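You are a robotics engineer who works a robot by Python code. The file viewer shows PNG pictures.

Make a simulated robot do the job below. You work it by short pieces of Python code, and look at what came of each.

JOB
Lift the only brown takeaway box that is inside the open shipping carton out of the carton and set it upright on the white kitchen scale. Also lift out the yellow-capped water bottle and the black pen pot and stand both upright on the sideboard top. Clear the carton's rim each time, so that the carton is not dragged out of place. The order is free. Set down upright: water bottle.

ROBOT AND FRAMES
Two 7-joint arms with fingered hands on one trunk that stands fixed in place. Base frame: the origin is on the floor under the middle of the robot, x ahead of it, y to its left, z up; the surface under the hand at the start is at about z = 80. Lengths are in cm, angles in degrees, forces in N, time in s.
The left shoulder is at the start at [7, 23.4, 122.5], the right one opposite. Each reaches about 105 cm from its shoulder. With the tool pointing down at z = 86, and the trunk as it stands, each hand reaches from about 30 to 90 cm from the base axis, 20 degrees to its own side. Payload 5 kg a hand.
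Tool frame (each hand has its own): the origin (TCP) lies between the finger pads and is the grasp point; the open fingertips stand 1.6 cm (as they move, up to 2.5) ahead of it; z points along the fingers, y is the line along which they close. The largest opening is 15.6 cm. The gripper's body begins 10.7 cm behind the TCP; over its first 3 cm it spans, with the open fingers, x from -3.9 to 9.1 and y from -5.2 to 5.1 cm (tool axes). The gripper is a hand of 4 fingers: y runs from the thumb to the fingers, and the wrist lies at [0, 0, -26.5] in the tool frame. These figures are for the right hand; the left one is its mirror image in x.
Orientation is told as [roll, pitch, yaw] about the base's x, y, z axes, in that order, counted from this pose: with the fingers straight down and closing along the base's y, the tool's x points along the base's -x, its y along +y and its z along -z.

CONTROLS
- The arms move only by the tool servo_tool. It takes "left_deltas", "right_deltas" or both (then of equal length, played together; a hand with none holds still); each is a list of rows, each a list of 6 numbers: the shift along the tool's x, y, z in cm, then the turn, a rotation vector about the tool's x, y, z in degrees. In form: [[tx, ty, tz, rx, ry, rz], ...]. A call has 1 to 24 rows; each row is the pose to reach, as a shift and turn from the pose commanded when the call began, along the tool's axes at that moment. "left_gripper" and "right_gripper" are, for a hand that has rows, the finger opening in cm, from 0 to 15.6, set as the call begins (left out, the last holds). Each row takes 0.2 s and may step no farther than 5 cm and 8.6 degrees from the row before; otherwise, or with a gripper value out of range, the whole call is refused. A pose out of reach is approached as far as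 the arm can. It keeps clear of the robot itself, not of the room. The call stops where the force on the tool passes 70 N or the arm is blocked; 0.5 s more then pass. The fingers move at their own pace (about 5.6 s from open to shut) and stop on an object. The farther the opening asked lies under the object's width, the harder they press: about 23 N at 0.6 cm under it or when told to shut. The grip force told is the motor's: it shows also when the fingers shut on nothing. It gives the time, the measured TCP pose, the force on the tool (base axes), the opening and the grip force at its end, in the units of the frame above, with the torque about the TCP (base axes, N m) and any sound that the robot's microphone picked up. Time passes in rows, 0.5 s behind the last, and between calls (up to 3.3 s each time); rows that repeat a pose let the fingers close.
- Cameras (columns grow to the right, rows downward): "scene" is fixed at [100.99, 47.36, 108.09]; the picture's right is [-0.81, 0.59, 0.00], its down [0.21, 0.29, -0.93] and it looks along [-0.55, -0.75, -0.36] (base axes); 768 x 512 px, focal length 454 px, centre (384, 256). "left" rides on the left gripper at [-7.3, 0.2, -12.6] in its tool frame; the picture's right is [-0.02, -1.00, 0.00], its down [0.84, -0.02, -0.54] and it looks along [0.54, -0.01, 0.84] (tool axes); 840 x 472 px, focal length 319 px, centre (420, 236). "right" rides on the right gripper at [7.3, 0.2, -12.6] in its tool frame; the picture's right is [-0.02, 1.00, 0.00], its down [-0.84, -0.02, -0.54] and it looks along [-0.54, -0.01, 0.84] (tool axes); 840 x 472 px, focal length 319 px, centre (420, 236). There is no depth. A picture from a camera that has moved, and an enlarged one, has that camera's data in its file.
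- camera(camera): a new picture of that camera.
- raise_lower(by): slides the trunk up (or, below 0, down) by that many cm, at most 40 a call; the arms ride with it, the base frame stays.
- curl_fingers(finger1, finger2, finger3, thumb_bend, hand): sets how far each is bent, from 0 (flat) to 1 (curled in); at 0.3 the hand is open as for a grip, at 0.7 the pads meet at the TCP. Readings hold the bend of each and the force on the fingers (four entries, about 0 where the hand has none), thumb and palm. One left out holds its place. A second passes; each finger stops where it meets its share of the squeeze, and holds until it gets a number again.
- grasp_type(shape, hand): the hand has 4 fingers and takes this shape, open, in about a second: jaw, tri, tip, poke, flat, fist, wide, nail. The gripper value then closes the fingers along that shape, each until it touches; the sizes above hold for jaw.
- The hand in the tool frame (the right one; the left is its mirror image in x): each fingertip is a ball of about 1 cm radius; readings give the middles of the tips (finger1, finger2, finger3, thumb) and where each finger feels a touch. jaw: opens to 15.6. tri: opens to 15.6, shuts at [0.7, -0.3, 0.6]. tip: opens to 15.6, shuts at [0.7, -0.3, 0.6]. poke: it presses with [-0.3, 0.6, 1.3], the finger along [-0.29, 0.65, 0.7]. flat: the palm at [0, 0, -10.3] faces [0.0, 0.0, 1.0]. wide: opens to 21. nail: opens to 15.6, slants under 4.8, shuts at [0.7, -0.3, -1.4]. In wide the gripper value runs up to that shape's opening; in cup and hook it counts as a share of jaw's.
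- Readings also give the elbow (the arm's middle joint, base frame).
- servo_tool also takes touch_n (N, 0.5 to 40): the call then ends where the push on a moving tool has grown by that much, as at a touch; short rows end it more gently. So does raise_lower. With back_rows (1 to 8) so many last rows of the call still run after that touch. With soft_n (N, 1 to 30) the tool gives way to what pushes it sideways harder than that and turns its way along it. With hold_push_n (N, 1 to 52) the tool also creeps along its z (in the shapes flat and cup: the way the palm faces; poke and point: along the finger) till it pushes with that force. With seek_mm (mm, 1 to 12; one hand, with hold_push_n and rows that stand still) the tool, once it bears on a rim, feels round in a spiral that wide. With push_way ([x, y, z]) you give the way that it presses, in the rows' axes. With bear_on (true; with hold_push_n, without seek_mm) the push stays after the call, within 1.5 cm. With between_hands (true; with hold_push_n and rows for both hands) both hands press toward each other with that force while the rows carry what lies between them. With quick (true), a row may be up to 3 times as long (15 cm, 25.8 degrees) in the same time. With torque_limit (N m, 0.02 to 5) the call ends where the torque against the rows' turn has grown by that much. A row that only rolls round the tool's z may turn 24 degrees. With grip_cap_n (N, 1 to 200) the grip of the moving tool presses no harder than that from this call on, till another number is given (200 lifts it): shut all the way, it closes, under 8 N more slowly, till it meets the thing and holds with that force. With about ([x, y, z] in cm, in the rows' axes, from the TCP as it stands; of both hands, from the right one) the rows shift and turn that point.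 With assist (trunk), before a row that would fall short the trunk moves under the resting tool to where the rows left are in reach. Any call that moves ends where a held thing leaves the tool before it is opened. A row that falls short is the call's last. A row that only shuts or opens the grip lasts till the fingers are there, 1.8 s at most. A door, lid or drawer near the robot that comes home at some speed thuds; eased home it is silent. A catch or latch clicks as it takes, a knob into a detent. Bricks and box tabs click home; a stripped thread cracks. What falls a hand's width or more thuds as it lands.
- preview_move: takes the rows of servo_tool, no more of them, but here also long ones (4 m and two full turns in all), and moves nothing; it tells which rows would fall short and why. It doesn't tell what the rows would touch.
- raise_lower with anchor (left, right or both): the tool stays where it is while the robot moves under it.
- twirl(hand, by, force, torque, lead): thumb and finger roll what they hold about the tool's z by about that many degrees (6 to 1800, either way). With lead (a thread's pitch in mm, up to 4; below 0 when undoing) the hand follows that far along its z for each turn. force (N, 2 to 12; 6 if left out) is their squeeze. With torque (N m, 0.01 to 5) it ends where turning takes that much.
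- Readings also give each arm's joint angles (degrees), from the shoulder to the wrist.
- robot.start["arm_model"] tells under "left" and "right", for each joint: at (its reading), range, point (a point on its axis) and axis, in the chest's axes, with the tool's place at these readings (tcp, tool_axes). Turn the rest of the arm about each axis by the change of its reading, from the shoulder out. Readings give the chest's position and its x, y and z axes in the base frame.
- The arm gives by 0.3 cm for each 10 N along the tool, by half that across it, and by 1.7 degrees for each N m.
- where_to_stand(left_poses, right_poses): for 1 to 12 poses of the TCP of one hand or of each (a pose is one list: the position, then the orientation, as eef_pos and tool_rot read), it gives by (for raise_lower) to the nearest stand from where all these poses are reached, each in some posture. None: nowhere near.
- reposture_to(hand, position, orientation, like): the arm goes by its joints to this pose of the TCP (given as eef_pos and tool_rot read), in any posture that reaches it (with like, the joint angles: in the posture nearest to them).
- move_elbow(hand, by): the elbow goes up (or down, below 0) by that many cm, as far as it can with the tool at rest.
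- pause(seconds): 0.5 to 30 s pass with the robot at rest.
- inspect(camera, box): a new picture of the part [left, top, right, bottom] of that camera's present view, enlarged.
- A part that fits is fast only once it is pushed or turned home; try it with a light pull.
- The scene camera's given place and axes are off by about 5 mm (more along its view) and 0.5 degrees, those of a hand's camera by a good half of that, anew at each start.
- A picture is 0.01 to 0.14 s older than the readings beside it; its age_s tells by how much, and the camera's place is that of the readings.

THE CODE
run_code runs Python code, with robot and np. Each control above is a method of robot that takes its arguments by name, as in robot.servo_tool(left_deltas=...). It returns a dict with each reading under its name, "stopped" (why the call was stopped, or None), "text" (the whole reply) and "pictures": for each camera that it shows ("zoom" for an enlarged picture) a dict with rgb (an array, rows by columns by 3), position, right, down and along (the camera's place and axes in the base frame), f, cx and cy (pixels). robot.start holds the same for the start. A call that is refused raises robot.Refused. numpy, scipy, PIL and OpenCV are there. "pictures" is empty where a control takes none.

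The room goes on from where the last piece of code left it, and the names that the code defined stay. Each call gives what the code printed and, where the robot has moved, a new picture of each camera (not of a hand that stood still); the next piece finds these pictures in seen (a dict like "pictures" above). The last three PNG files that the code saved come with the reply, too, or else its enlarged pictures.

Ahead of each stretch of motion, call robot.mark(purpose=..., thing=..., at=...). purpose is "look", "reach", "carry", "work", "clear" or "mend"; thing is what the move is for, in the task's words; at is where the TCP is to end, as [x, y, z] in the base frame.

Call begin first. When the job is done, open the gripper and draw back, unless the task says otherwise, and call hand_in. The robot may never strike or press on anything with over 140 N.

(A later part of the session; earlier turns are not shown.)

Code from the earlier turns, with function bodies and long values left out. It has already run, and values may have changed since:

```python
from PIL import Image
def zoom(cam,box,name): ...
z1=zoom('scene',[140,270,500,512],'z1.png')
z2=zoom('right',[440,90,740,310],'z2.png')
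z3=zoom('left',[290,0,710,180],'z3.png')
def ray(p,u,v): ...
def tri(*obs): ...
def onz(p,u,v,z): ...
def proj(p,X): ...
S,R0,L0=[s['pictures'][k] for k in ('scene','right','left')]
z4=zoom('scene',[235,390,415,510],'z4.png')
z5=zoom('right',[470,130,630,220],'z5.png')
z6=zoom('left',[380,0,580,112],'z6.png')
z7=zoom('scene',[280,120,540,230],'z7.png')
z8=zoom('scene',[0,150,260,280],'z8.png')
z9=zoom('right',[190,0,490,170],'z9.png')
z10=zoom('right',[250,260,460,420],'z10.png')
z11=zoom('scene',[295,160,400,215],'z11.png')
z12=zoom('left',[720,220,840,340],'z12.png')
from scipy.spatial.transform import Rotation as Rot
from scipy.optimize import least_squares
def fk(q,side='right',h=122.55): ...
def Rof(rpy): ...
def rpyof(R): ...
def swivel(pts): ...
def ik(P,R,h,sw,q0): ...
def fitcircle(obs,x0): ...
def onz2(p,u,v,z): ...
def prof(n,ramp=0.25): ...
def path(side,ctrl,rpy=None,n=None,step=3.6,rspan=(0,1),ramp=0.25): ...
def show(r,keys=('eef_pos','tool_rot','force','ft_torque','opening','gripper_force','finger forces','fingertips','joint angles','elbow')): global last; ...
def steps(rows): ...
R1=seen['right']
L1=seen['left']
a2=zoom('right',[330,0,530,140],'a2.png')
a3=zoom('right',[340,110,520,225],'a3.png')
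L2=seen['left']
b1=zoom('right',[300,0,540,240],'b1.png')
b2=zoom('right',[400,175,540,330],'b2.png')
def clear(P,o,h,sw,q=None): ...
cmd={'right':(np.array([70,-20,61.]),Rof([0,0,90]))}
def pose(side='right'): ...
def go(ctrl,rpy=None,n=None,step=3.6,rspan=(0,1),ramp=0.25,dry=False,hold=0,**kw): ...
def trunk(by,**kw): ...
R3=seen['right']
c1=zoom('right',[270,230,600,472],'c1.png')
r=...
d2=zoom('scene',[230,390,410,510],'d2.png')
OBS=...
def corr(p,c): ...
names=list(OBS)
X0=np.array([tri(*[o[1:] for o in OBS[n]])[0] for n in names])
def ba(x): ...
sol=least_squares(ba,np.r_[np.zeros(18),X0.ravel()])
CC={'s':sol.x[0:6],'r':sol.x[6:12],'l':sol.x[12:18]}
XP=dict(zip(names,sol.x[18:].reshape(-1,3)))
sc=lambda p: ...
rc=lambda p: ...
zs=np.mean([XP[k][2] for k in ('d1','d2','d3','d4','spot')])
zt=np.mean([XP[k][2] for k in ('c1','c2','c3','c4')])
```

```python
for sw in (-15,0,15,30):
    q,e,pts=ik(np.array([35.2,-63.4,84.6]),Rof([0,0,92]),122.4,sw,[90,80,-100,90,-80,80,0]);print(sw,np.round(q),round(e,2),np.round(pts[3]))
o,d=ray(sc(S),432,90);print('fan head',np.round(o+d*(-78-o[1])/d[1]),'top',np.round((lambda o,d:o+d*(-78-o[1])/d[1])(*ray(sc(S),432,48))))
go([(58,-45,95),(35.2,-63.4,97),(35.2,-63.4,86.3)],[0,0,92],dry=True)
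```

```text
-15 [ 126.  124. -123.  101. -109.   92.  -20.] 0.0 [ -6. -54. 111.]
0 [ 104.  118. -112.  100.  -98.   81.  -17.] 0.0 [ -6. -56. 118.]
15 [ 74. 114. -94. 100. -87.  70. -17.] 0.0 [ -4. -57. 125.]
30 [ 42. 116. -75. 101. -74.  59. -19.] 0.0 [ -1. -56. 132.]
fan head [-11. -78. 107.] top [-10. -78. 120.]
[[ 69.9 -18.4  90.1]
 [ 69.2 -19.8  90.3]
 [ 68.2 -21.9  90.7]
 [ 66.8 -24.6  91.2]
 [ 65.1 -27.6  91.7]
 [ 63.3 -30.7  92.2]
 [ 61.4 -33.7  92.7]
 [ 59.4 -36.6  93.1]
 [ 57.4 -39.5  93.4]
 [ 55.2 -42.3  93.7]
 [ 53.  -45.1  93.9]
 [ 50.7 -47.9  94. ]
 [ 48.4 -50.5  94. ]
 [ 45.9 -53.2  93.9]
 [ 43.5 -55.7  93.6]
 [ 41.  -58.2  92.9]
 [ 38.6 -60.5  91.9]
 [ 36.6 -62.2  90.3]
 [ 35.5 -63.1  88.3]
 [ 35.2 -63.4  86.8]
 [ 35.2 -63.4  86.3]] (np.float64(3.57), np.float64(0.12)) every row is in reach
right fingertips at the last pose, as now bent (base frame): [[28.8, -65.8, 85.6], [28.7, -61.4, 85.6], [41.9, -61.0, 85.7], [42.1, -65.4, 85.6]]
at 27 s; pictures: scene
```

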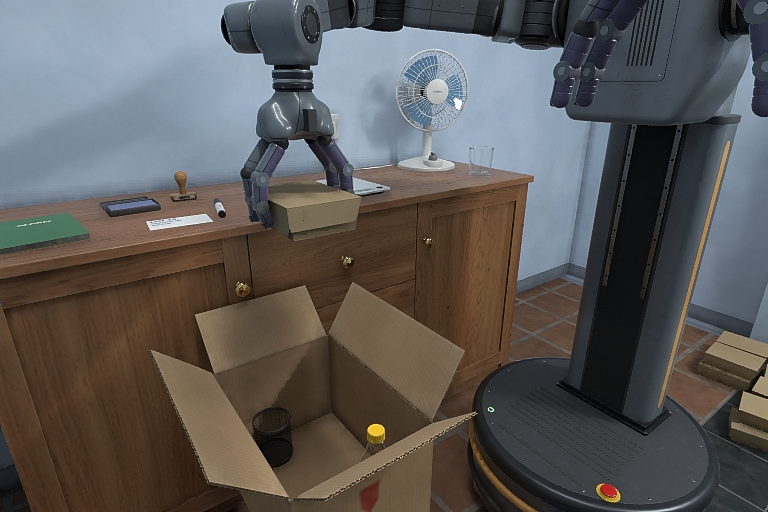

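```python
robot.mark(purpose='carry',thing='brown takeaway box',at=[35.1,-63.4,84.6])
r=go([(58,-45,95),(35.1,-63.4,97),(35.1,-63.4,86.2)],[0,0,92])
e1=zoom('scene',[290,145,410,225],'e1.png')
```

```text
t 31.5 stopped None chest [0.04, 0.03, 122.45]
  eef_pos [35.12, -63.36, 86.19]
  tool_rot [0.0, 0.1, 91.8]
  force [0.1, -0.3, 0.3]
  ft_torque [0.02, 0.04, -0.03]
  opening 11.43
  gripper_force 12.4
  finger forces [11.6, 11.5, 11.7, 0.1, 11.1, 0.1]
  fingertips [[2.19, 6.46, 0.71], [-2.27, 6.48, 0.69], [-2.19, -6.62, 0.52], [2.27, -6.81, 0.75]]
  joint angles [107.4, 119.1, -112.4, 101.5, -99.8, 84.8, -17.2]
  elbow [-6.41, -55.31, 117.04]
  swivel -3
{'position': array([100.99,  47.36, 108.09]), 'right': array([-0.8073,  0.5901,  0.    ]), 'down': array([ 0.2112,  0.2889, -0.9338]), 'along': array([-0.551 , -0.7539, -0.3579]), 'f': 2905.4, 'cx': 601.6, 'cy': 710.4, 'age_s': 0.08, 'rgb': (512, 768, 3)}
at 31 s; pictures: scene, right, e1.png
```

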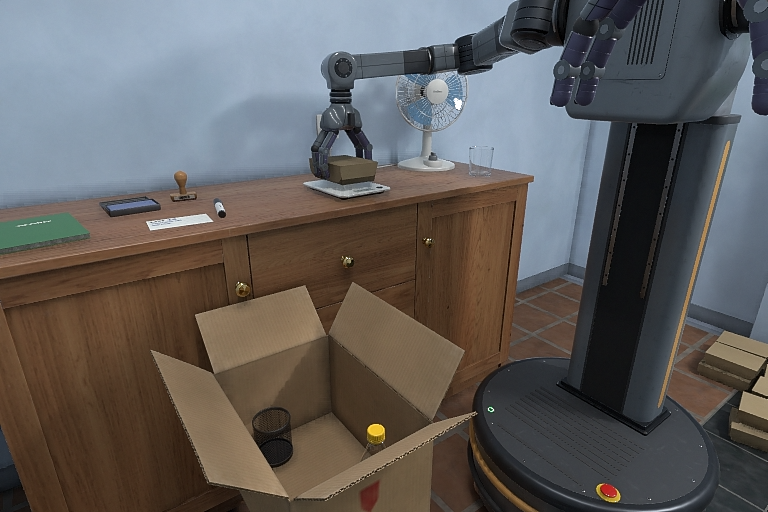

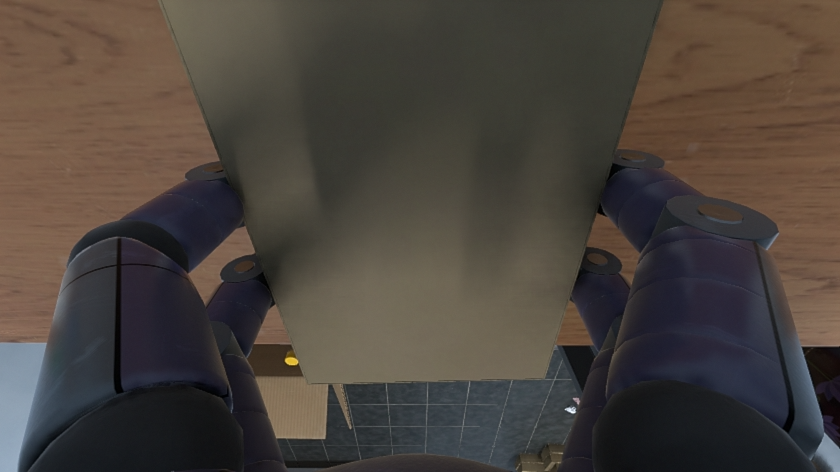

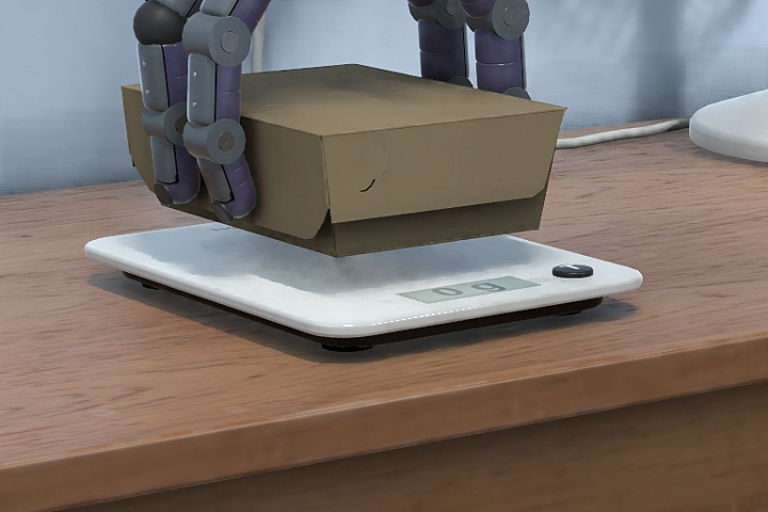

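```python
print(proj(sc(e1),[40.05,-56,83.6]),proj(sc(e1),[29.65,-56.3,83.6]))
def down(d,step=0.25,touch=2.5):
    P0,Rs=pose();n=int(round(d/step))
    rows=[[float(x) for x in np.r_[Rs.T@np.array([0,0,-d*(i+1)/n]),0,0,0]] for i in range(n)]
    r=robot.servo_tool(right_deltas=rows,touch_n=touch);show(r)
    cmd['right']=(np.array([P0[0],P0[1],r['right_eef_pos'][2]]),Rs)
    return r
r=down(2.4,0.24)
e2=zoom('scene',[290,145,410,225],'e2.png')
```

```text
[325.97243151 260.66333944] [528.33769015 229.85607454]
t 33.8 stopped stopped in row 9 (right hand): the force on the tool changed by as much as was asked; the commanded pose now lies on the row's line, as far along as the tool got chest [-0.0, 0.0, 122.44]
  eef_pos [35.24, -63.27, 84.4]
  tool_rot [0.1, 0.0, 91.8]
  force [0.5, 1.1, 1.4]
  ft_torque [0.01, 0.04, 0.0]
  opening 11.43
  gripper_force 12.5
  finger forces [11.2, 11.0, 11.7, 0.0, 10.7, 0.0]
  fingertips [[2.19, 6.46, 0.71], [-2.27, 6.48, 0.69], [-2.22, -6.59, 0.6], [2.27, -6.81, 0.75]]
  joint angles [107.7, 118.4, -114.8, 100.6, -100.1, 82.8, -17.1]
  elbow [-6.29, -55.37, 116.93]
{'position': array([100.99,  47.36, 108.09]), 'right': array([-0.8073,  0.5901,  0.    ]), 'down': array([ 0.2112,  0.2889, -0.9338]), 'along': array([-0.551 , -0.7539, -0.3579]), 'f': 2905.4, 'cx': 601.6, 'cy': 710.4, 'age_s': 0.074, 'rgb': (512, 768, 3)}
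at 34 s; pictures: scene, right, e2.png
```

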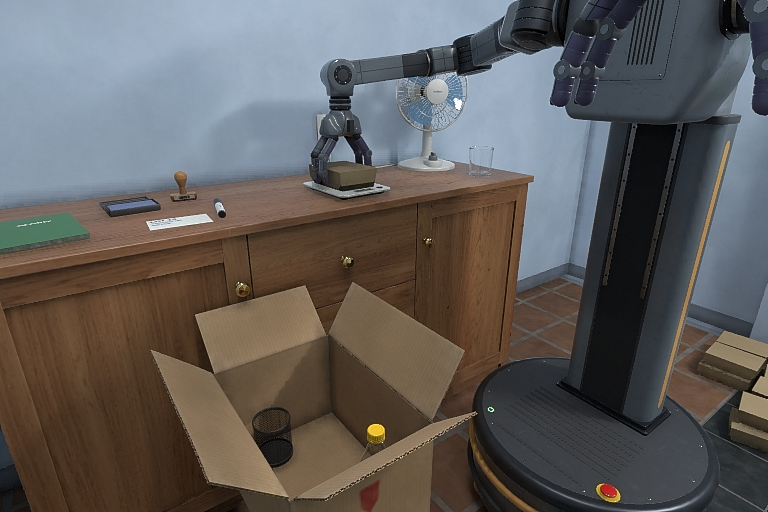

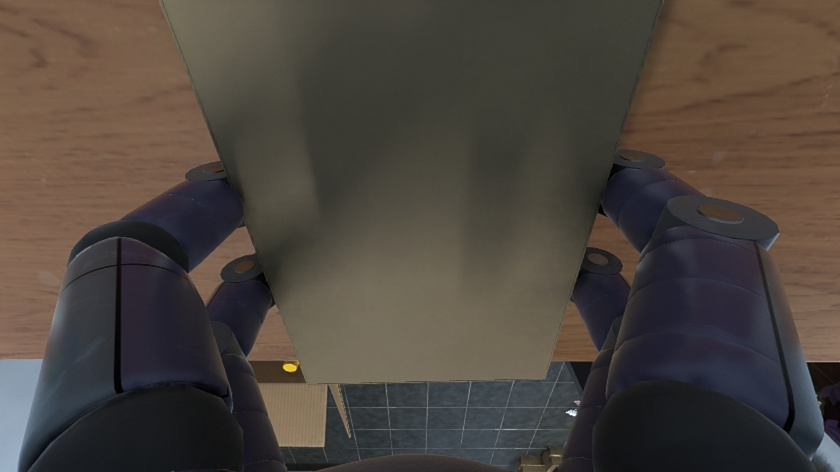

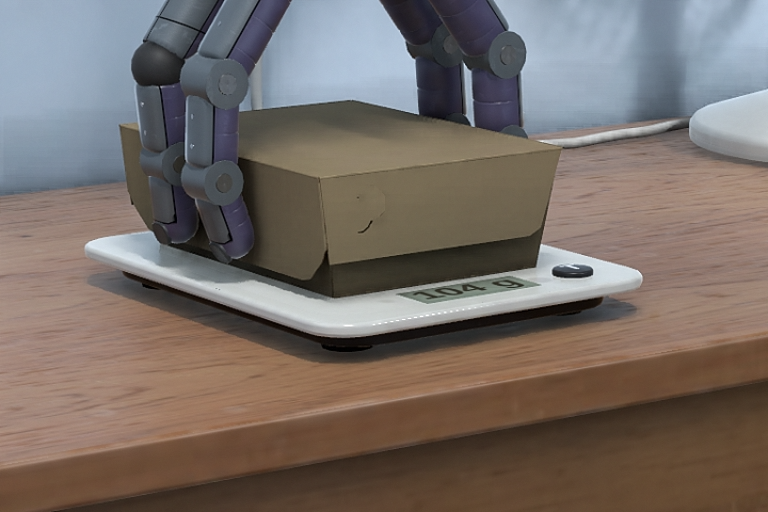

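```python
obs=[(sc(z4),73,140),(sc(z4),170,71),(sc(z4),237,115),(sc(z4),100,95),(rc(z5),140,269),(rc(z5),204,325),(rc(z5),120,406),(rc(z5),180,380),(rc(z5),185,287),
(rc(a2),204,0),(rc(a2),293,75),(rc(a2),232,52),(rc(b1),248,0),(rc(b1),326,46),(rc(b1),280,33)]
print(fitcircle(obs,[74,-31,40,4]))
print('base',fitcircle([(sc(d2),269,255),(sc(d2),250,298),(sc(d2),215,322),(sc(d2),180,331)],[74,-31,30.5,4]))
for sw in (-5,5,15):
    for P in ([72,-27,61],[73.8,-31.3,46],[73.8,-31.3,37]): clear(P,[0,25,90],95.45,sw,[80,30,-100,50,-90,70,20])
go([(35.1,-63.4,108),(55,-45,98),(72,-27,88)],[0,25,90],rspan=(.2,1),dry=True)
```

```text
(array([ 73.76, -31.72,  40.63,   4.15]), np.float64(0.15))
base (array([100.88,  47.08, 108.93,   0.  ]), np.float64(0.0))
[72, -27, 61] sw -5 q [  77.   34.  -79.   65. -123.  101.   29.] err 0.0 elbow [ 37. -40.  89.] flap 24.2 sideboard 11.2
[73.8, -31.3, 46] sw -5 q [  66.   28.  -77.   49. -130.   87.   23.] err 0.0 elbow [ 37. -37.  83.] flap 14.4 sideboard 10.0
[73.8, -31.3, 37] sw -5 q [  60.   19.  -72.   32. -137.   77.   20.] err 0.0 elbow [ 37. -32.  79.] flap 8.7 sideboard 14.6
[72, -27, 61] sw 5 q [  85.   33.  -93.   64. -113.   96.   31.] err 0.0 elbow [ 38. -40.  93.] flap 26.5 sideboard 14.2
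[73.8, -31.3, 46] sw 5 q [  72.   28.  -90.   48. -120.   83.   26.] err 0.0 elbow [ 38. -37.  85.] flap 16.2 sideboard 10.9
[73.8, -31.3, 37] sw 5 q [  64.   19.  -85.   31. -125.   75.   22.] err 0.0 elbow [ 38. -31.  81.] flap 10.1 sideboard 14.7
[72, -27, 61] sw 15 q [  93.   32. -107.   64. -102.   91.   33.] err 0.0 elbow [ 38. -39.  96.] flap 28.3 sideboard 17.5
[73.8, -31.3, 46] sw 15 q [  78.   27. -104.   47. -109.   79.   27.] err 0.0 elbow [ 39. -36.  88.] flap 17.8 sideboard 12.0
[73.8, -31.3, 37] sw 15 q [  68.   18. -100.   30. -112.   72.   23.] err 0.0 elbow [ 39. -31.  82.] flap 11.5 sideboard 15.0
[[ 35.1 -63.4  84.9]
 [ 35.1 -63.4  86.3]
 [ 35.3 -63.2  88.6]
 [ 35.9 -62.7  91.4]
 [ 37.1 -61.6  94.4]
 [ 38.9 -59.9  96.7]
 [ 41.2 -57.7  98.2]
 [ 43.7 -55.3  98.8]
 [ 46.2 -52.9  98.9]
 [ 48.7 -50.5  98.6]
 [ 51.1 -48.1  98. ]
 [ 53.6 -45.7  97.2]
 [ 55.9 -43.4  96.3]
 [ 58.3 -41.   95.3]
 [ 60.6 -38.7  94.2]
 [ 63.  -36.4  93.1]
 [ 65.2 -34.   91.8]
 [ 67.4 -31.8  90.6]
 [ 69.3 -29.8  89.6]
 [ 70.8 -28.3  88.7]
 [ 71.7 -27.3  88.2]
 [ 72.  -27.   88. ]] (np.float64(3.48), np.float64(1.74)) every row is in reach
right fingertips at the last pose, as now bent (base frame): [[65.5, -29.3, 88.4], [65.5, -25.3, 86.5], [78.6, -25.3, 86.6], [78.8, -29.3, 88.4]]
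at 34 s; pictures: scene
```

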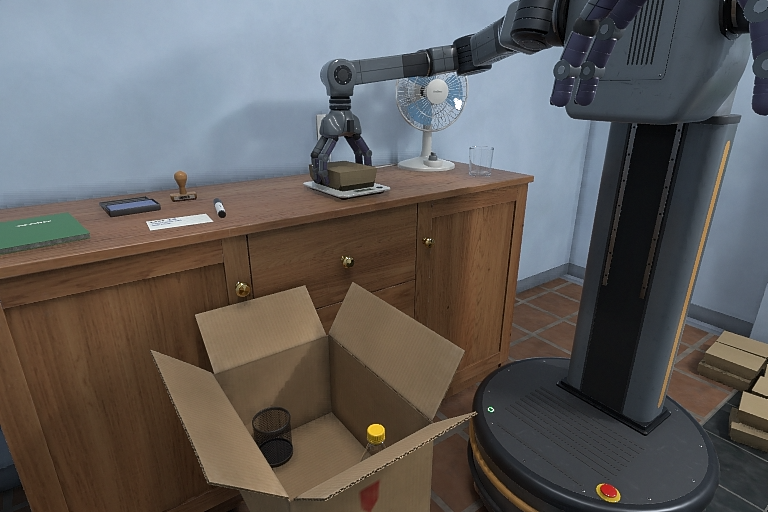

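```python
robot.mark(purpose='clear',thing='brown takeaway box',at=[35.1,-63.4,84.4])
r=robot.servo_tool(right_deltas=[[0]*6],right_gripper=14.6);show(r,('opening','finger forces','fingertips'))
assert r['right_opening']>14
robot.mark(purpose='reach',thing='black pen pot',at=[73.8,-31.5,37.2])
r=go([(35.1,-63.4,105),(55,-45,97),(71.5,-27,88)],[0,25,90],rspan=(.2,1))
e3=zoom('scene',[290,145,410,225],'e3.png')
```

```text
t 35.2 stopped None chest [0.01, -0.02, 122.44]
  opening 14.6
  finger forces [0.1, 0.0, 0.0, 0.1, 0.1, 0.0]
  fingertips [[2.24, 8.36, 0.63], [-2.16, 8.33, 0.62], [-2.25, -8.27, 0.64], [2.12, -8.31, 0.62]]
t 39.9 stopped None chest [0.01, -0.02, 122.41]
  eef_pos [71.56, -26.84, 87.96]
  tool_rot [0.4, 24.7, 90.0]
  force [0.8, -0.7, -1.2]
  ft_torque [0.02, 0.01, -0.01]
  opening 14.7
  gripper_force 0.0
  finger forces [0.1, 0.0, 0.0, 0.0, 0.0, 0.1]
  fingertips [[2.24, 8.36, 0.63], [-2.16, 8.33, 0.62], [-2.25, -8.27, 0.64], [2.18, -8.22, 0.68]]
  joint angles [94.7, 32.0, -109.7, 65.1, -99.8, 89.8, 33.8]
  elbow [38.66, -39.31, 124.06]
  swivel 17
{'position': array([100.99,  47.36, 108.09]), 'right': array([-0.8073,  0.5901,  0.    ]), 'down': array([ 0.2112,  0.2889, -0.9338]), 'along': array([-0.551 , -0.7539, -0.3579]), 'f': 2905.4, 'cx': 601.6, 'cy': 710.4, 'age_s': 0.071, 'rgb': (512, 768, 3)}
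at 40 s; pictures: scene, right, e3.png
```

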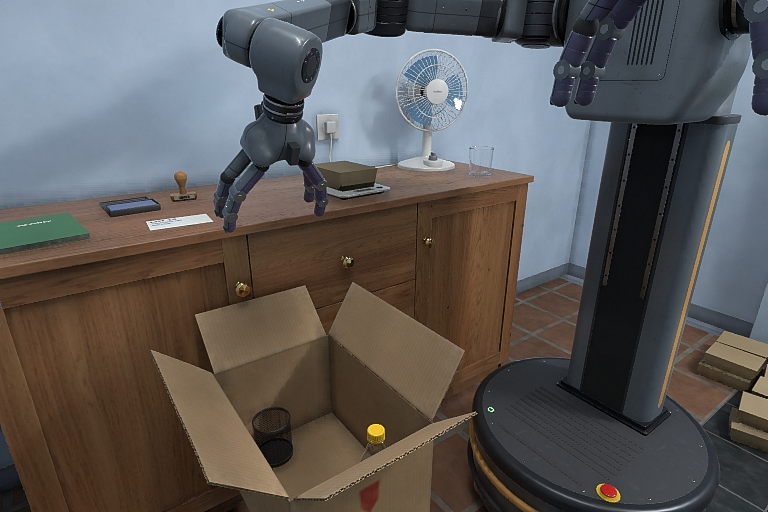

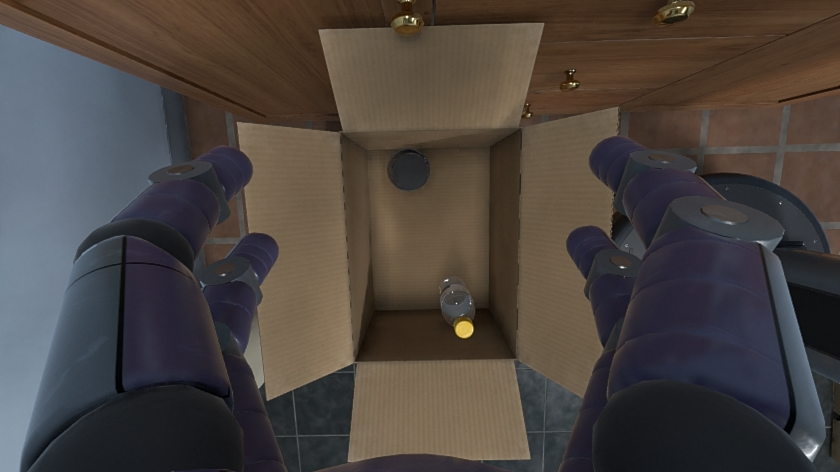

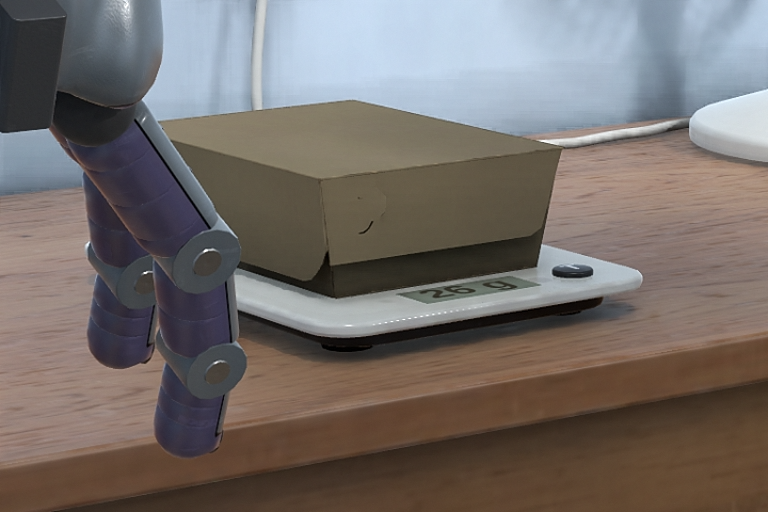

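```python
R5=seen['right']
g1=zoom('right',[330,110,540,230],'g1.png')
r=trunk(-27)
R6=robot.camera(camera='right')['pictures']['right']
r=go([(72,-30,54),(73.7,-31.2,52),(73.7,-31.2,45.5)],n=8,right_gripper=10.2)
```

```text
{'position': array([ 71.41, -28.27, 102.54]), 'right': array([-0.9997,  0.0248, -0.0076]), 'down': array([0.0234, 0.9891, 0.145 ]), 'along': array([ 0.0112,  0.1448, -0.9894]), 'f': 1254.7, 'cx': 361.0, 'cy': 495.6, 'age_s': 0.022, 'rgb': (472, 840, 3)}
t 43.7 stopped None chest [0.0, 0.02, 95.36]
  eef_pos [71.53, -26.87, 61.11]
  tool_rot [0.3, 24.7, 90.0]
  force [-0.6, 0.1, 0.5]
  ft_torque [0.03, -0.01, 0.02]
  opening 14.7
  gripper_force 0.1
  finger forces [0.1, 0.1, 0.1, 0.0, 0.0, 0.0]
  fingertips [[2.24, 8.36, 0.63], [-2.16, 8.33, 0.62], [-2.25, -8.27, 0.64], [2.18, -8.22, 0.68]]
  joint angles [95.1, 31.9, -110.3, 65.1, -99.3, 89.5, 33.7]
  elbow [38.63, -39.53, 96.91]
t 45.7 stopped None chest [-0.01, 0.02, 95.35]
  eef_pos [73.91, -31.09, 45.61]
  tool_rot [0.1, 25.2, 90.3]
  force [0.3, -0.2, 0.4]
  ft_torque [-0.03, -0.03, -0.01]
  opening 10.04
  gripper_force 0.2
  finger forces [0.0, 0.0, 0.0, 0.0, 0.0, 0.0]
  fingertips [[2.25, 6.01, 0.65], [-2.18, 5.93, 0.64], [-2.22, -6.03, 0.75], [2.22, -6.07, 0.8]]
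  joint angles [80.6, 25.3, -111.5, 46.3, -102.3, 76.2, 27.9]
  elbow [39.47, -35.66, 88.89]
  swivel 21
at 46 s; pictures: scene, right, left, g1.png
```

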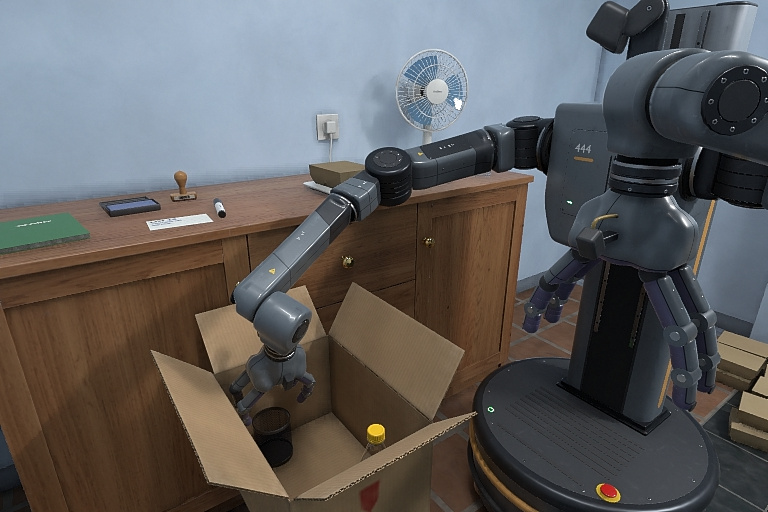

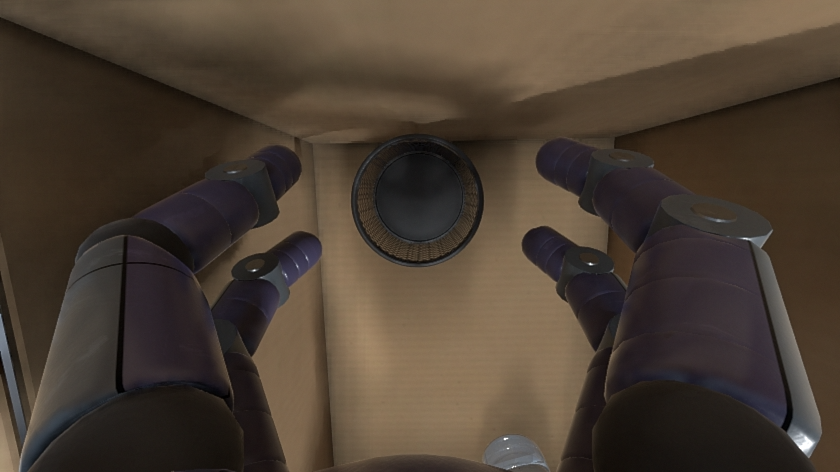

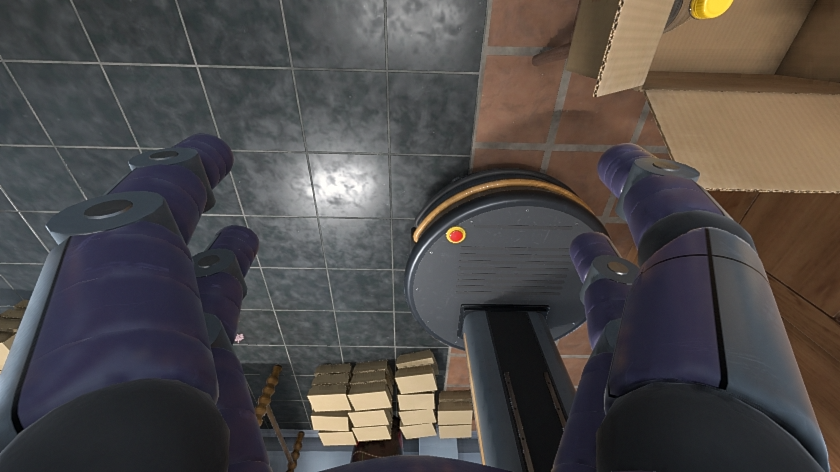

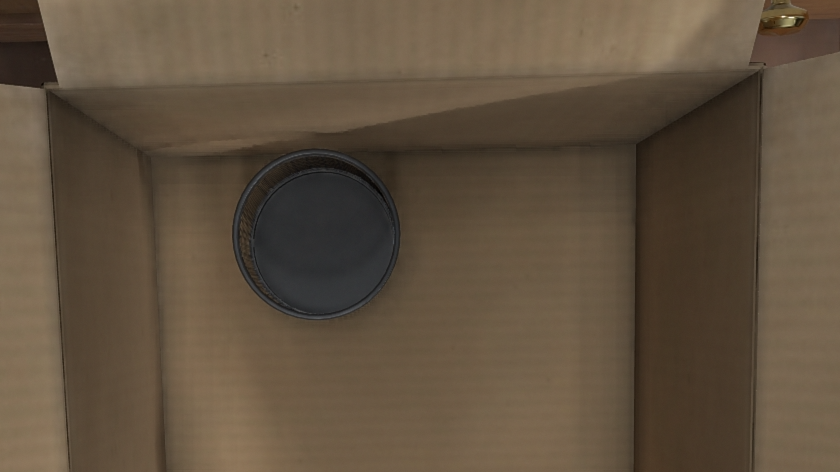

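```python
R7=seen['right']
for f_ in (rc,lambda p:p):
    o7=[(f_(R7),351,200),(f_(R7),484,200),(f_(R7),417,133),(f_(R7),418,267),(f_(g1),232,235),(f_(g1),401,233),(f_(g1),316,148),(f_(g1),317,320)]
    print(fitcircle(o7,[74,-31,40,4]),[onz(p,u,v,40.4) for p,u,v in o7[:4]])
    print('floor corners',onz(f_(R7),313,143,30.3),onz(f_(R7),614,137,30.3),'rim',onz(f_(g1),48,88,53),onz(f_(g1),762,68,53))
g2=zoom('scene',[190,310,370,480],'g2.png')
go([(73.7,-31.4,37.2)],n=6,dry=True)
```

```text
(array([ 73.89, -31.52,  40.39,   4.12]), np.float64(0.03)) [array([ 78.01, -31.76,  40.4 ]), array([ 69.77, -31.57,  40.4 ]), array([ 73.81, -35.67,  40.4 ]), array([ 73.95, -27.41,  40.4 ])]
floor corners [ 83.52 -36.74  30.3 ] [ 56.23 -36.59  30.3 ] rim [ 83.44 -36.62  53.  ] [ 56.2  -36.52  53.  ]
(array([ 74.01, -31.95,  40.52,   4.08]), np.float64(0.09)) [array([ 78.15, -32.06,  40.4 ]), array([ 70.  , -31.91,  40.4 ]), array([ 74.02, -35.96,  40.4 ]), array([ 74.12, -27.78,  40.4 ])]
floor corners [ 83.63 -37.04  30.3 ] [ 56.48 -37.01  30.3 ] rim [ 83.52 -37.02  53.  ] [ 56.36 -37.04  53.  ]
{'position': array([100.99,  47.36, 108.09]), 'right': array([-0.8073,  0.5901,  0.    ]), 'down': array([ 0.2112,  0.2889, -0.9338]), 'along': array([-0.551 , -0.7539, -0.3579]), 'f': 1367.2, 'cx': 697.2, 'cy': -162.6, 'age_s': 0.065, 'rgb': (512, 768, 3)}
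[[ 73.7 -31.2  44.7]
 [ 73.7 -31.3  43. ]
 [ 73.7 -31.3  41.4]
 [ 73.7 -31.3  39.7]
 [ 73.7 -31.4  38. ]
 [ 73.7 -31.4  37.2]] (np.float64(1.66), np.float64(0.0)) every row is in reach
right fingertips at the last pose, as now bent (base frame): [[67.7, -33.6, 37.6], [67.7, -29.6, 35.7], [79.7, -29.6, 35.7], [79.8, -33.6, 37.6]]
at 46 s; pictures: scene, g2.png
```

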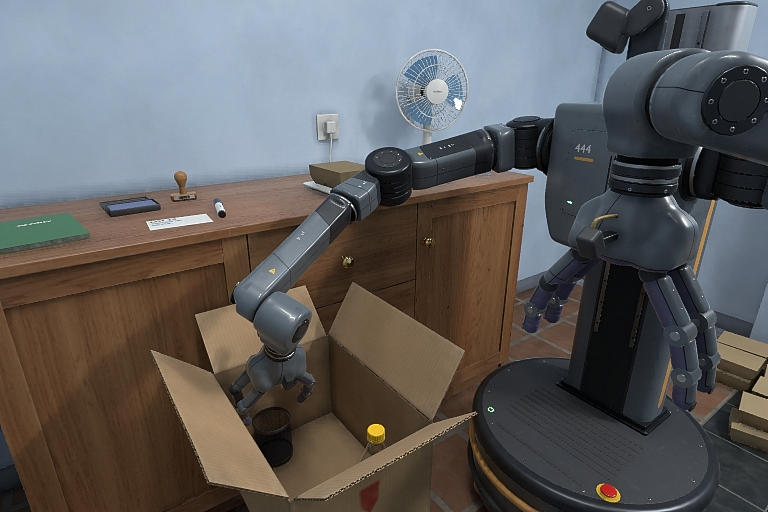

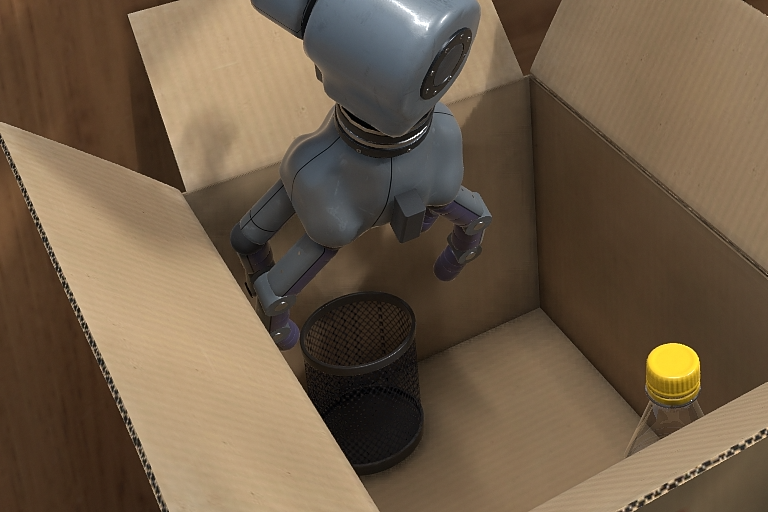

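```python
r=go([(73.7,-31.45,37.1)],n=5)
assert r['stopped'] is None and max(r['right_finger forces'])<1 and np.linalg.norm(r['right_force'])<3
r=robot.servo_tool(right_deltas=[[0]*6],right_gripper=6.0,grip_cap_n=10);show(r);print(r.get('right_touch'),r.get('right_mean force'))
g3=zoom('scene',[200,350,350,490],'g3.png')
```

```text
t 47.1 stopped None chest [-0.02, 0.01, 95.35]
  eef_pos [73.71, -31.27, 37.04]
  tool_rot [0.1, 25.1, 90.2]
  force [-0.8, 0.1, -0.3]
  ft_torque [-0.02, 0.02, -0.03]
  opening 10.04
  gripper_force 0.1
  finger forces [0.1, 0.1, 0.0, 0.0, 0.0, 0.0]
  fingertips [[2.25, 6.01, 0.65], [-2.18, 5.93, 0.64], [-2.22, -6.03, 0.75], [2.22, -6.07, 0.8]]
  joint angles [71.3, 17.3, -110.7, 30.2, -102.2, 69.4, 23.5]
  elbow [39.17, -30.66, 83.27]
  swivel 22
t 48.4 stopped None chest [0.0, 0.01, 95.35]
  eef_pos [73.72, -31.29, 37.02]
  tool_rot [0.1, 25.1, 90.2]
  force [0.9, -0.2, 0.7]
  ft_torque [-0.01, 0.05, -0.01]
  opening 6.54
  gripper_force 9.4
  finger forces [7.4, 7.8, 7.8, 0.0, 7.1, 0.0]
  fingertips [[2.26, 4.12, 0.56], [-2.24, 4.11, 0.55], [-2.15, -4.37, 0.65], [2.2, -4.19, 0.58]]
  joint angles [71.3, 17.4, -110.7, 30.4, -102.2, 69.4, 23.6]
  elbow [39.17, -30.66, 83.27]
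[[1.96, 3.44, 0.53], [-2.08, 3.47, 0.79], [-1.97, -3.54, 0.76], [2.09, -3.49, 0.48]] [-0.24, 0.14, -0.04]
{'position': array([100.99,  47.36, 108.09]), 'right': array([-0.8073,  0.5901,  0.    ]), 'down': array([ 0.2112,  0.2889, -0.9338]), 'along': array([-0.551 , -0.7539, -0.3579]), 'f': 1660.2, 'cx': 782.6, 'cy': -343.8, 'age_s': 0.078, 'rgb': (512, 768, 3)}
at 48 s; pictures: scene, right, g3.png
```

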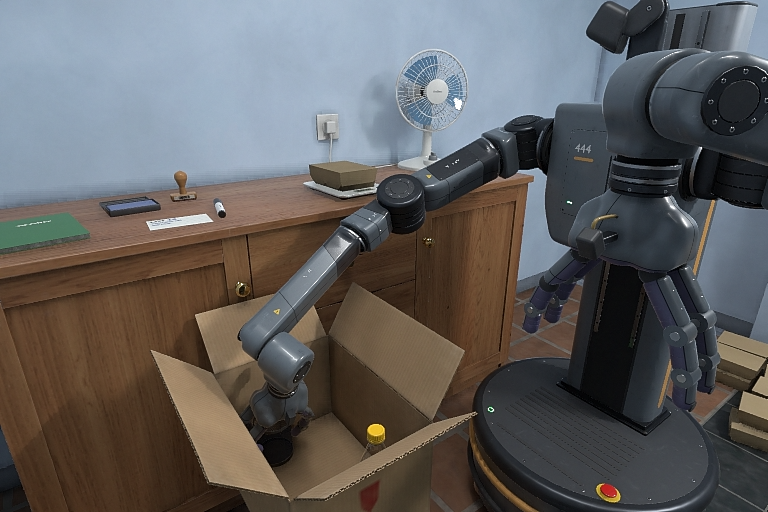

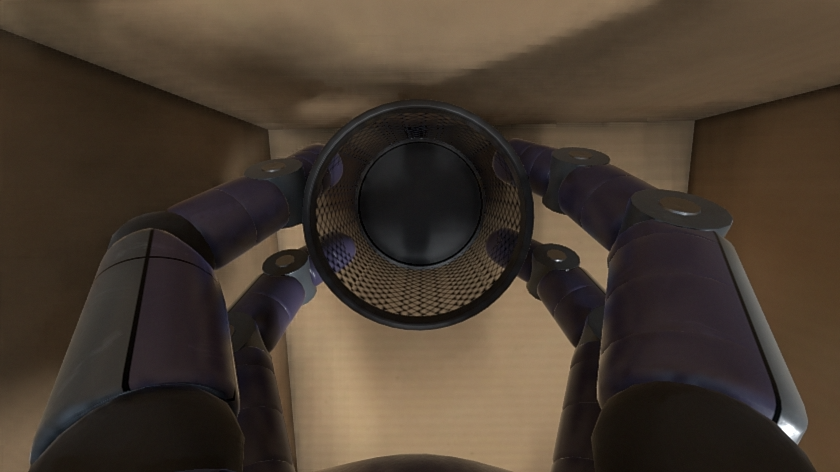

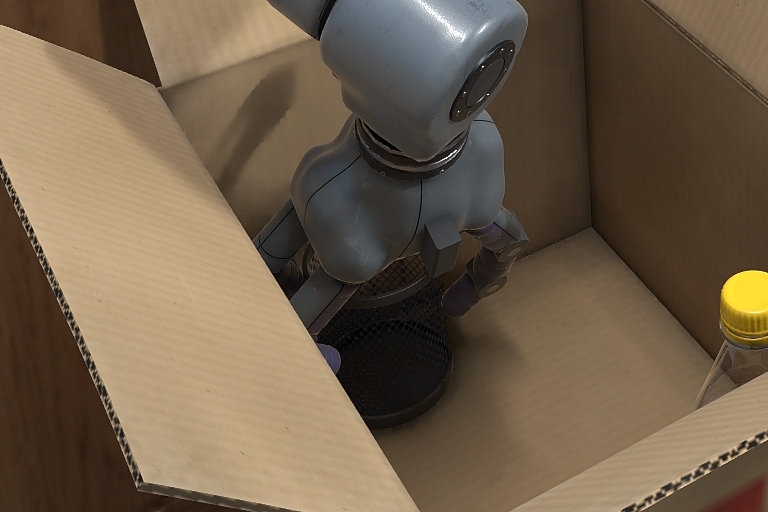

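```python
R8=seen['right']
robot.mark(purpose='carry',thing='black pen pot',at=[56,-71,86.8])
r=go([(73.6,-31.2,43),(71.5,-28,48),(71,-28,66)],n=12,ramp=0.35)
if r['stopped'] is None and r['right_opening']>6.1 and min(np.array(r['right_finger forces'])[[0,1,2,4]])>3:
    r=trunk(27)
    g4=zoom('scene',[200,130,380,260],'g4.png')
    go([(65,-48,98),(56,-71,99),(56,-71,88.2)],dry=True)
```

```text
t 51.1 stopped None chest [0.02, 0.01, 95.71]
  eef_pos [70.9, -27.73, 66.32]
  tool_rot [-0.1, 25.0, 90.2]
  force [-0.2, -0.7, -1.7]
  ft_torque [-0.03, -0.02, 0.03]
  opening 6.54
  gripper_force 10.4
  finger forces [7.8, 8.3, 8.2, 0.0, 7.8, 0.1]
  fingertips [[2.26, 4.12, 0.56], [-2.24, 4.11, 0.55], [-2.15, -4.37, 0.65], [2.2, -4.19, 0.58]]
  joint angles [98.3, 35.1, -108.1, 68.8, -99.9, 93.6, 32.6]
  elbow [37.43, -41.26, 99.17]
  swivel 16
t 54.8 stopped None chest [0.0, 0.11, 122.34]
  eef_pos [71.08, -27.94, 93.01]
  tool_rot [0.1, 25.0, 90.2]
  force [-0.4, 0.0, -0.6]
  ft_torque [0.03, 0.0, 0.02]
  opening 6.54
  gripper_force 10.6
  finger forces [8.0, 8.2, 8.1, 0.0, 7.8, 0.0]
  fingertips [[2.26, 4.12, 0.56], [-2.24, 4.11, 0.55], [-2.15, -4.37, 0.65], [2.2, -4.19, 0.58]]
  joint angles [99.7, 34.8, -109.9, 68.8, -98.4, 93.1, 32.6]
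  elbow [37.58, -40.82, 126.25]
{'position': array([100.99,  47.36, 108.09]), 'right': array([-0.8073,  0.5901,  0.    ]), 'down': array([ 0.2112,  0.2889, -0.9338]), 'along': array([-0.551 , -0.7539, -0.3579]), 'f': 1787.9, 'cx': 754.2, 'cy': 496.2, 'age_s': 0.078, 'rgb': (512, 768, 3)}
[[ 70.8 -28.6  93.2]
 [ 70.3 -30.4  93.6]
 [ 69.5 -33.   94.2]
 [ 68.4 -36.2  94.8]
 [ 67.3 -39.6  95.4]
 [ 66.2 -42.9  95.8]
 [ 65.1 -46.3  96.2]
 [ 63.9 -49.6  96.5]
 [ 62.7 -53.   96.6]
 [ 61.5 -56.4  96.6]
 [ 60.3 -59.7  96.3]
 [ 59.  -63.   95.7]
 [ 57.8 -66.2  94.7]
 [ 56.8 -68.9  92.9]
 [ 56.2 -70.5  90.7]
 [ 56.  -71.   88.9]
 [ 56.  -71.   88.2]] (np.float64(3.57), np.float64(0.0)) every row is in reach
right fingertips at the last pose, as now bent (base frame): [[51.9, -73.1, 88.7], [51.8, -69.1, 86.9], [60.3, -69.1, 86.9], [60.2, -73.1, 88.7]]
at 55 s; pictures: scene, right, left, g4.png
```

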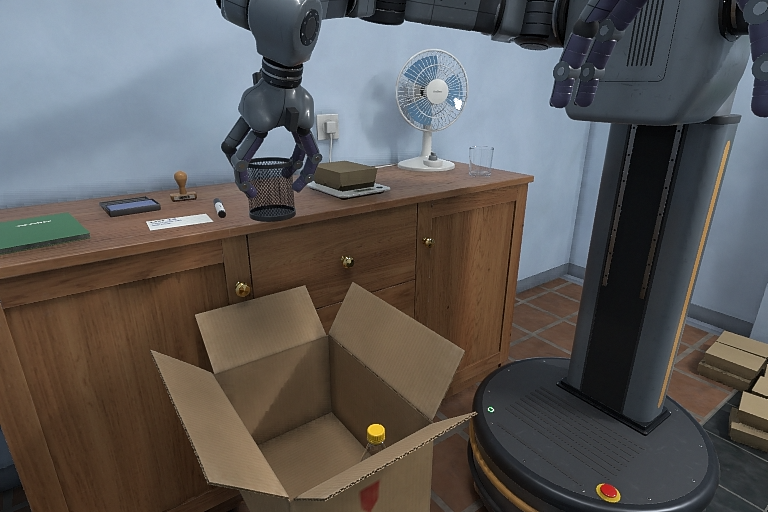

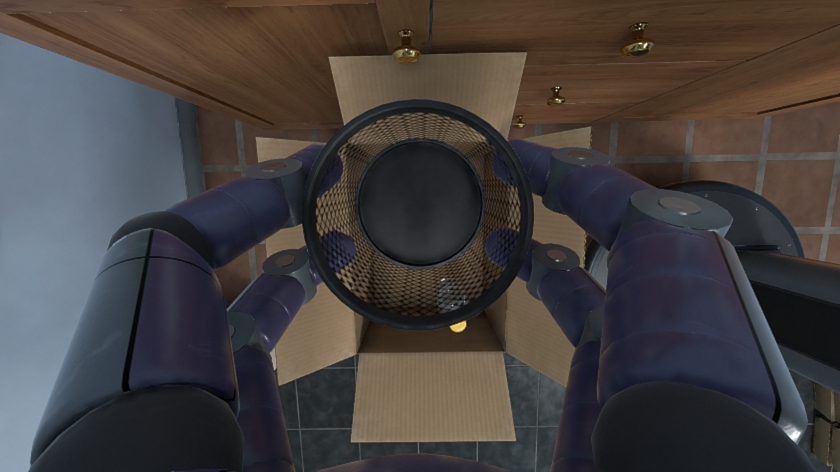

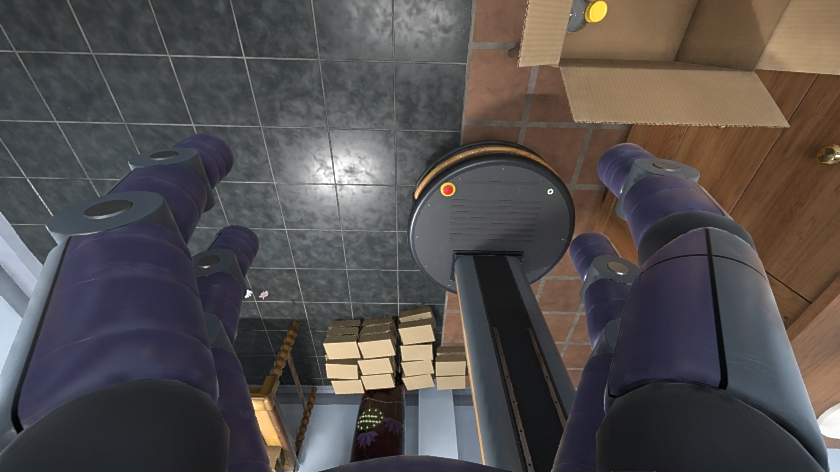

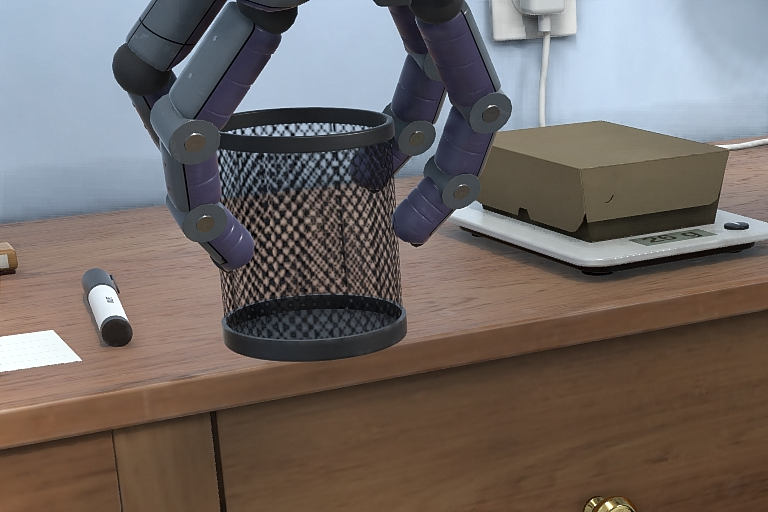

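```python
r=go([(65,-48,97),(56,-71,98),(56,-71,88.0)])
assert r['stopped'] is None
r=down(2.0,0.22)
g5=zoom('scene',[200,120,380,240],'g5.png')
```

```text
t 58.7 stopped None chest [0.01, -0.06, 122.49]
  eef_pos [56.03, -70.9, 88.05]
  tool_rot [0.1, 25.0, 90.2]
  force [0.6, -0.1, -0.9]
  ft_torque [0.0, 0.01, 0.04]
  opening 6.52
  gripper_force 10.4
  finger forces [8.0, 8.2, 8.1, 0.1, 7.8, 0.1]
  fingertips [[2.26, 4.12, 0.56], [-2.24, 4.11, 0.55], [-2.15, -4.37, 0.65], [2.2, -4.19, 0.58]]
  joint angles [101.4, 82.1, -113.0, 76.3, -111.2, 77.2, -1.4]
  elbow [14.76, -57.78, 122.48]
  swivel 12
t 61.0 stopped stopped in row 9 (right hand): the force on the tool changed by as much as was asked; the commanded pose now lies on the row's line, as far along as the tool got chest [-0.04, 0.03, 122.77]
  eef_pos [55.95, -70.89, 86.72]
  tool_rot [0.1, 25.0, 90.2]
  force [-0.5, 0.2, -0.9]
  ft_torque [0.01, 0.0, -0.05]
  opening 6.52
  gripper_force 9.9
  finger forces [8.1, 8.9, 9.0, 0.0, 8.0, 0.0]
  fingertips [[2.26, 4.12, 0.56], [-2.24, 4.11, 0.55], [-2.15, -4.37, 0.65], [2.2, -4.19, 0.58]]
  joint angles [101.2, 81.1, -115.4, 75.2, -110.3, 74.9, -0.7]
  elbow [15.44, -57.61, 122.95]
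{'position': array([100.99,  47.36, 108.09]), 'right': array([-0.8073,  0.5901,  0.    ]), 'down': array([ 0.2112,  0.2889, -0.9338]), 'along': array([-0.551 , -0.7539, -0.3579]), 'f': 1936.9, 'cx': 785.1, 'cy': 580.3, 'age_s': 0.085, 'rgb': (512, 768, 3)}
at 61 s; pictures: scene, right, g5.png
```

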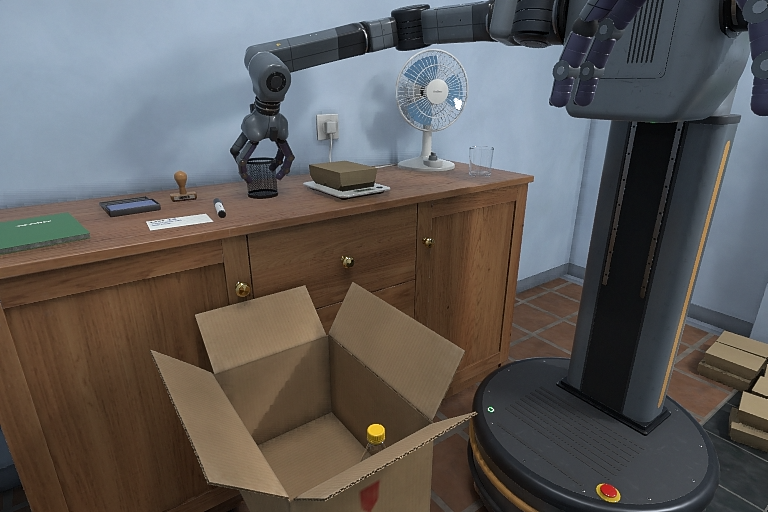

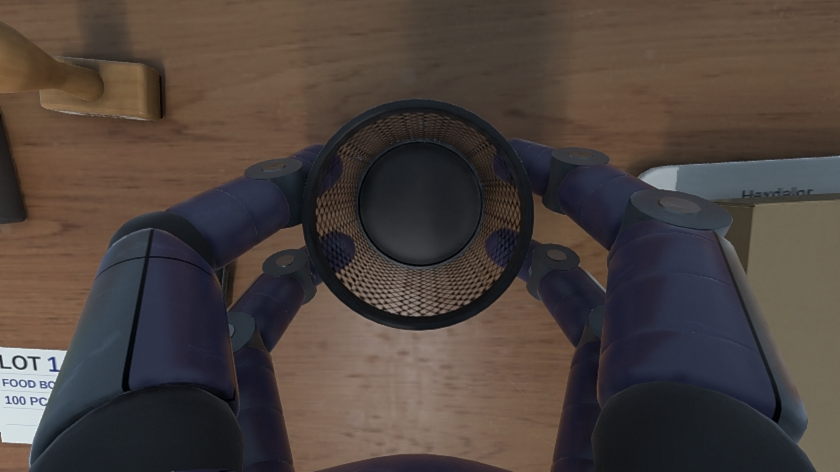

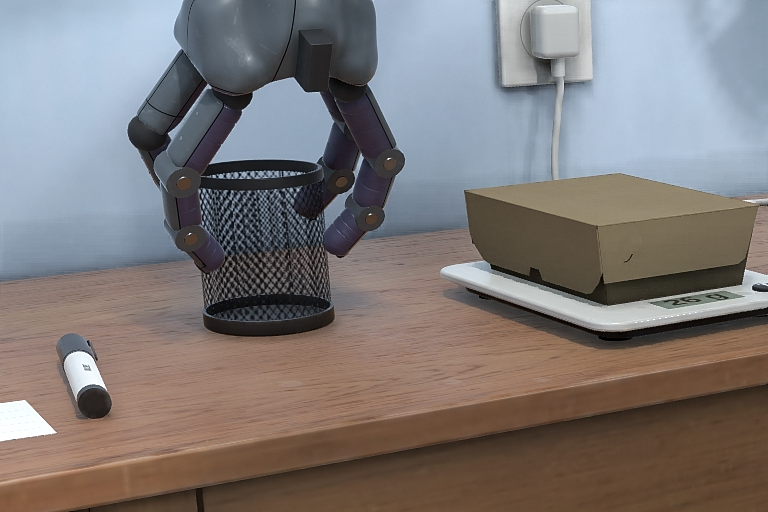

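```python
import cv2
def overlay(p,name,c,prof_,gain=1.6):
    im=np.clip(p['rgb'].astype(float)*gain,0,255).astype(np.uint8).copy()
    for z,rad in prof_:
        pts=np.array([proj(p,[c[0]+rad*np.cos(a),c[1]+rad*np.sin(a),z]) for a in np.linspace(0,2*np.pi,40)])
        for q in pts: cv2.circle(im,(int(round(q[0])),int(round(q[1]))),1,(255,0,0) if int(z)%2 else (0,255,0),-1)
        q=pts[np.argmax(pts[:,0])];cv2.putText(im,str(z),(int(q[0])+8,int(q[1])),0,0.4,(255,255,255),1)
    Image.fromarray(im).save(name)
pf=[(30.5,3.25),(41,3.25),(44,3.25),(47,3.25),(52.4,1.55)]
overlay(rc(b2),'o1.png',(64.9,-4.8),pf);overlay(rc(c1),'o2.png',(64.9,-4.8),pf,2.2);overlay(sc(d2),'o3.png',(64.9,-4.8),pf)
```

```text
at 61 s; pictures: o1.png, o2.png, o3.png
```

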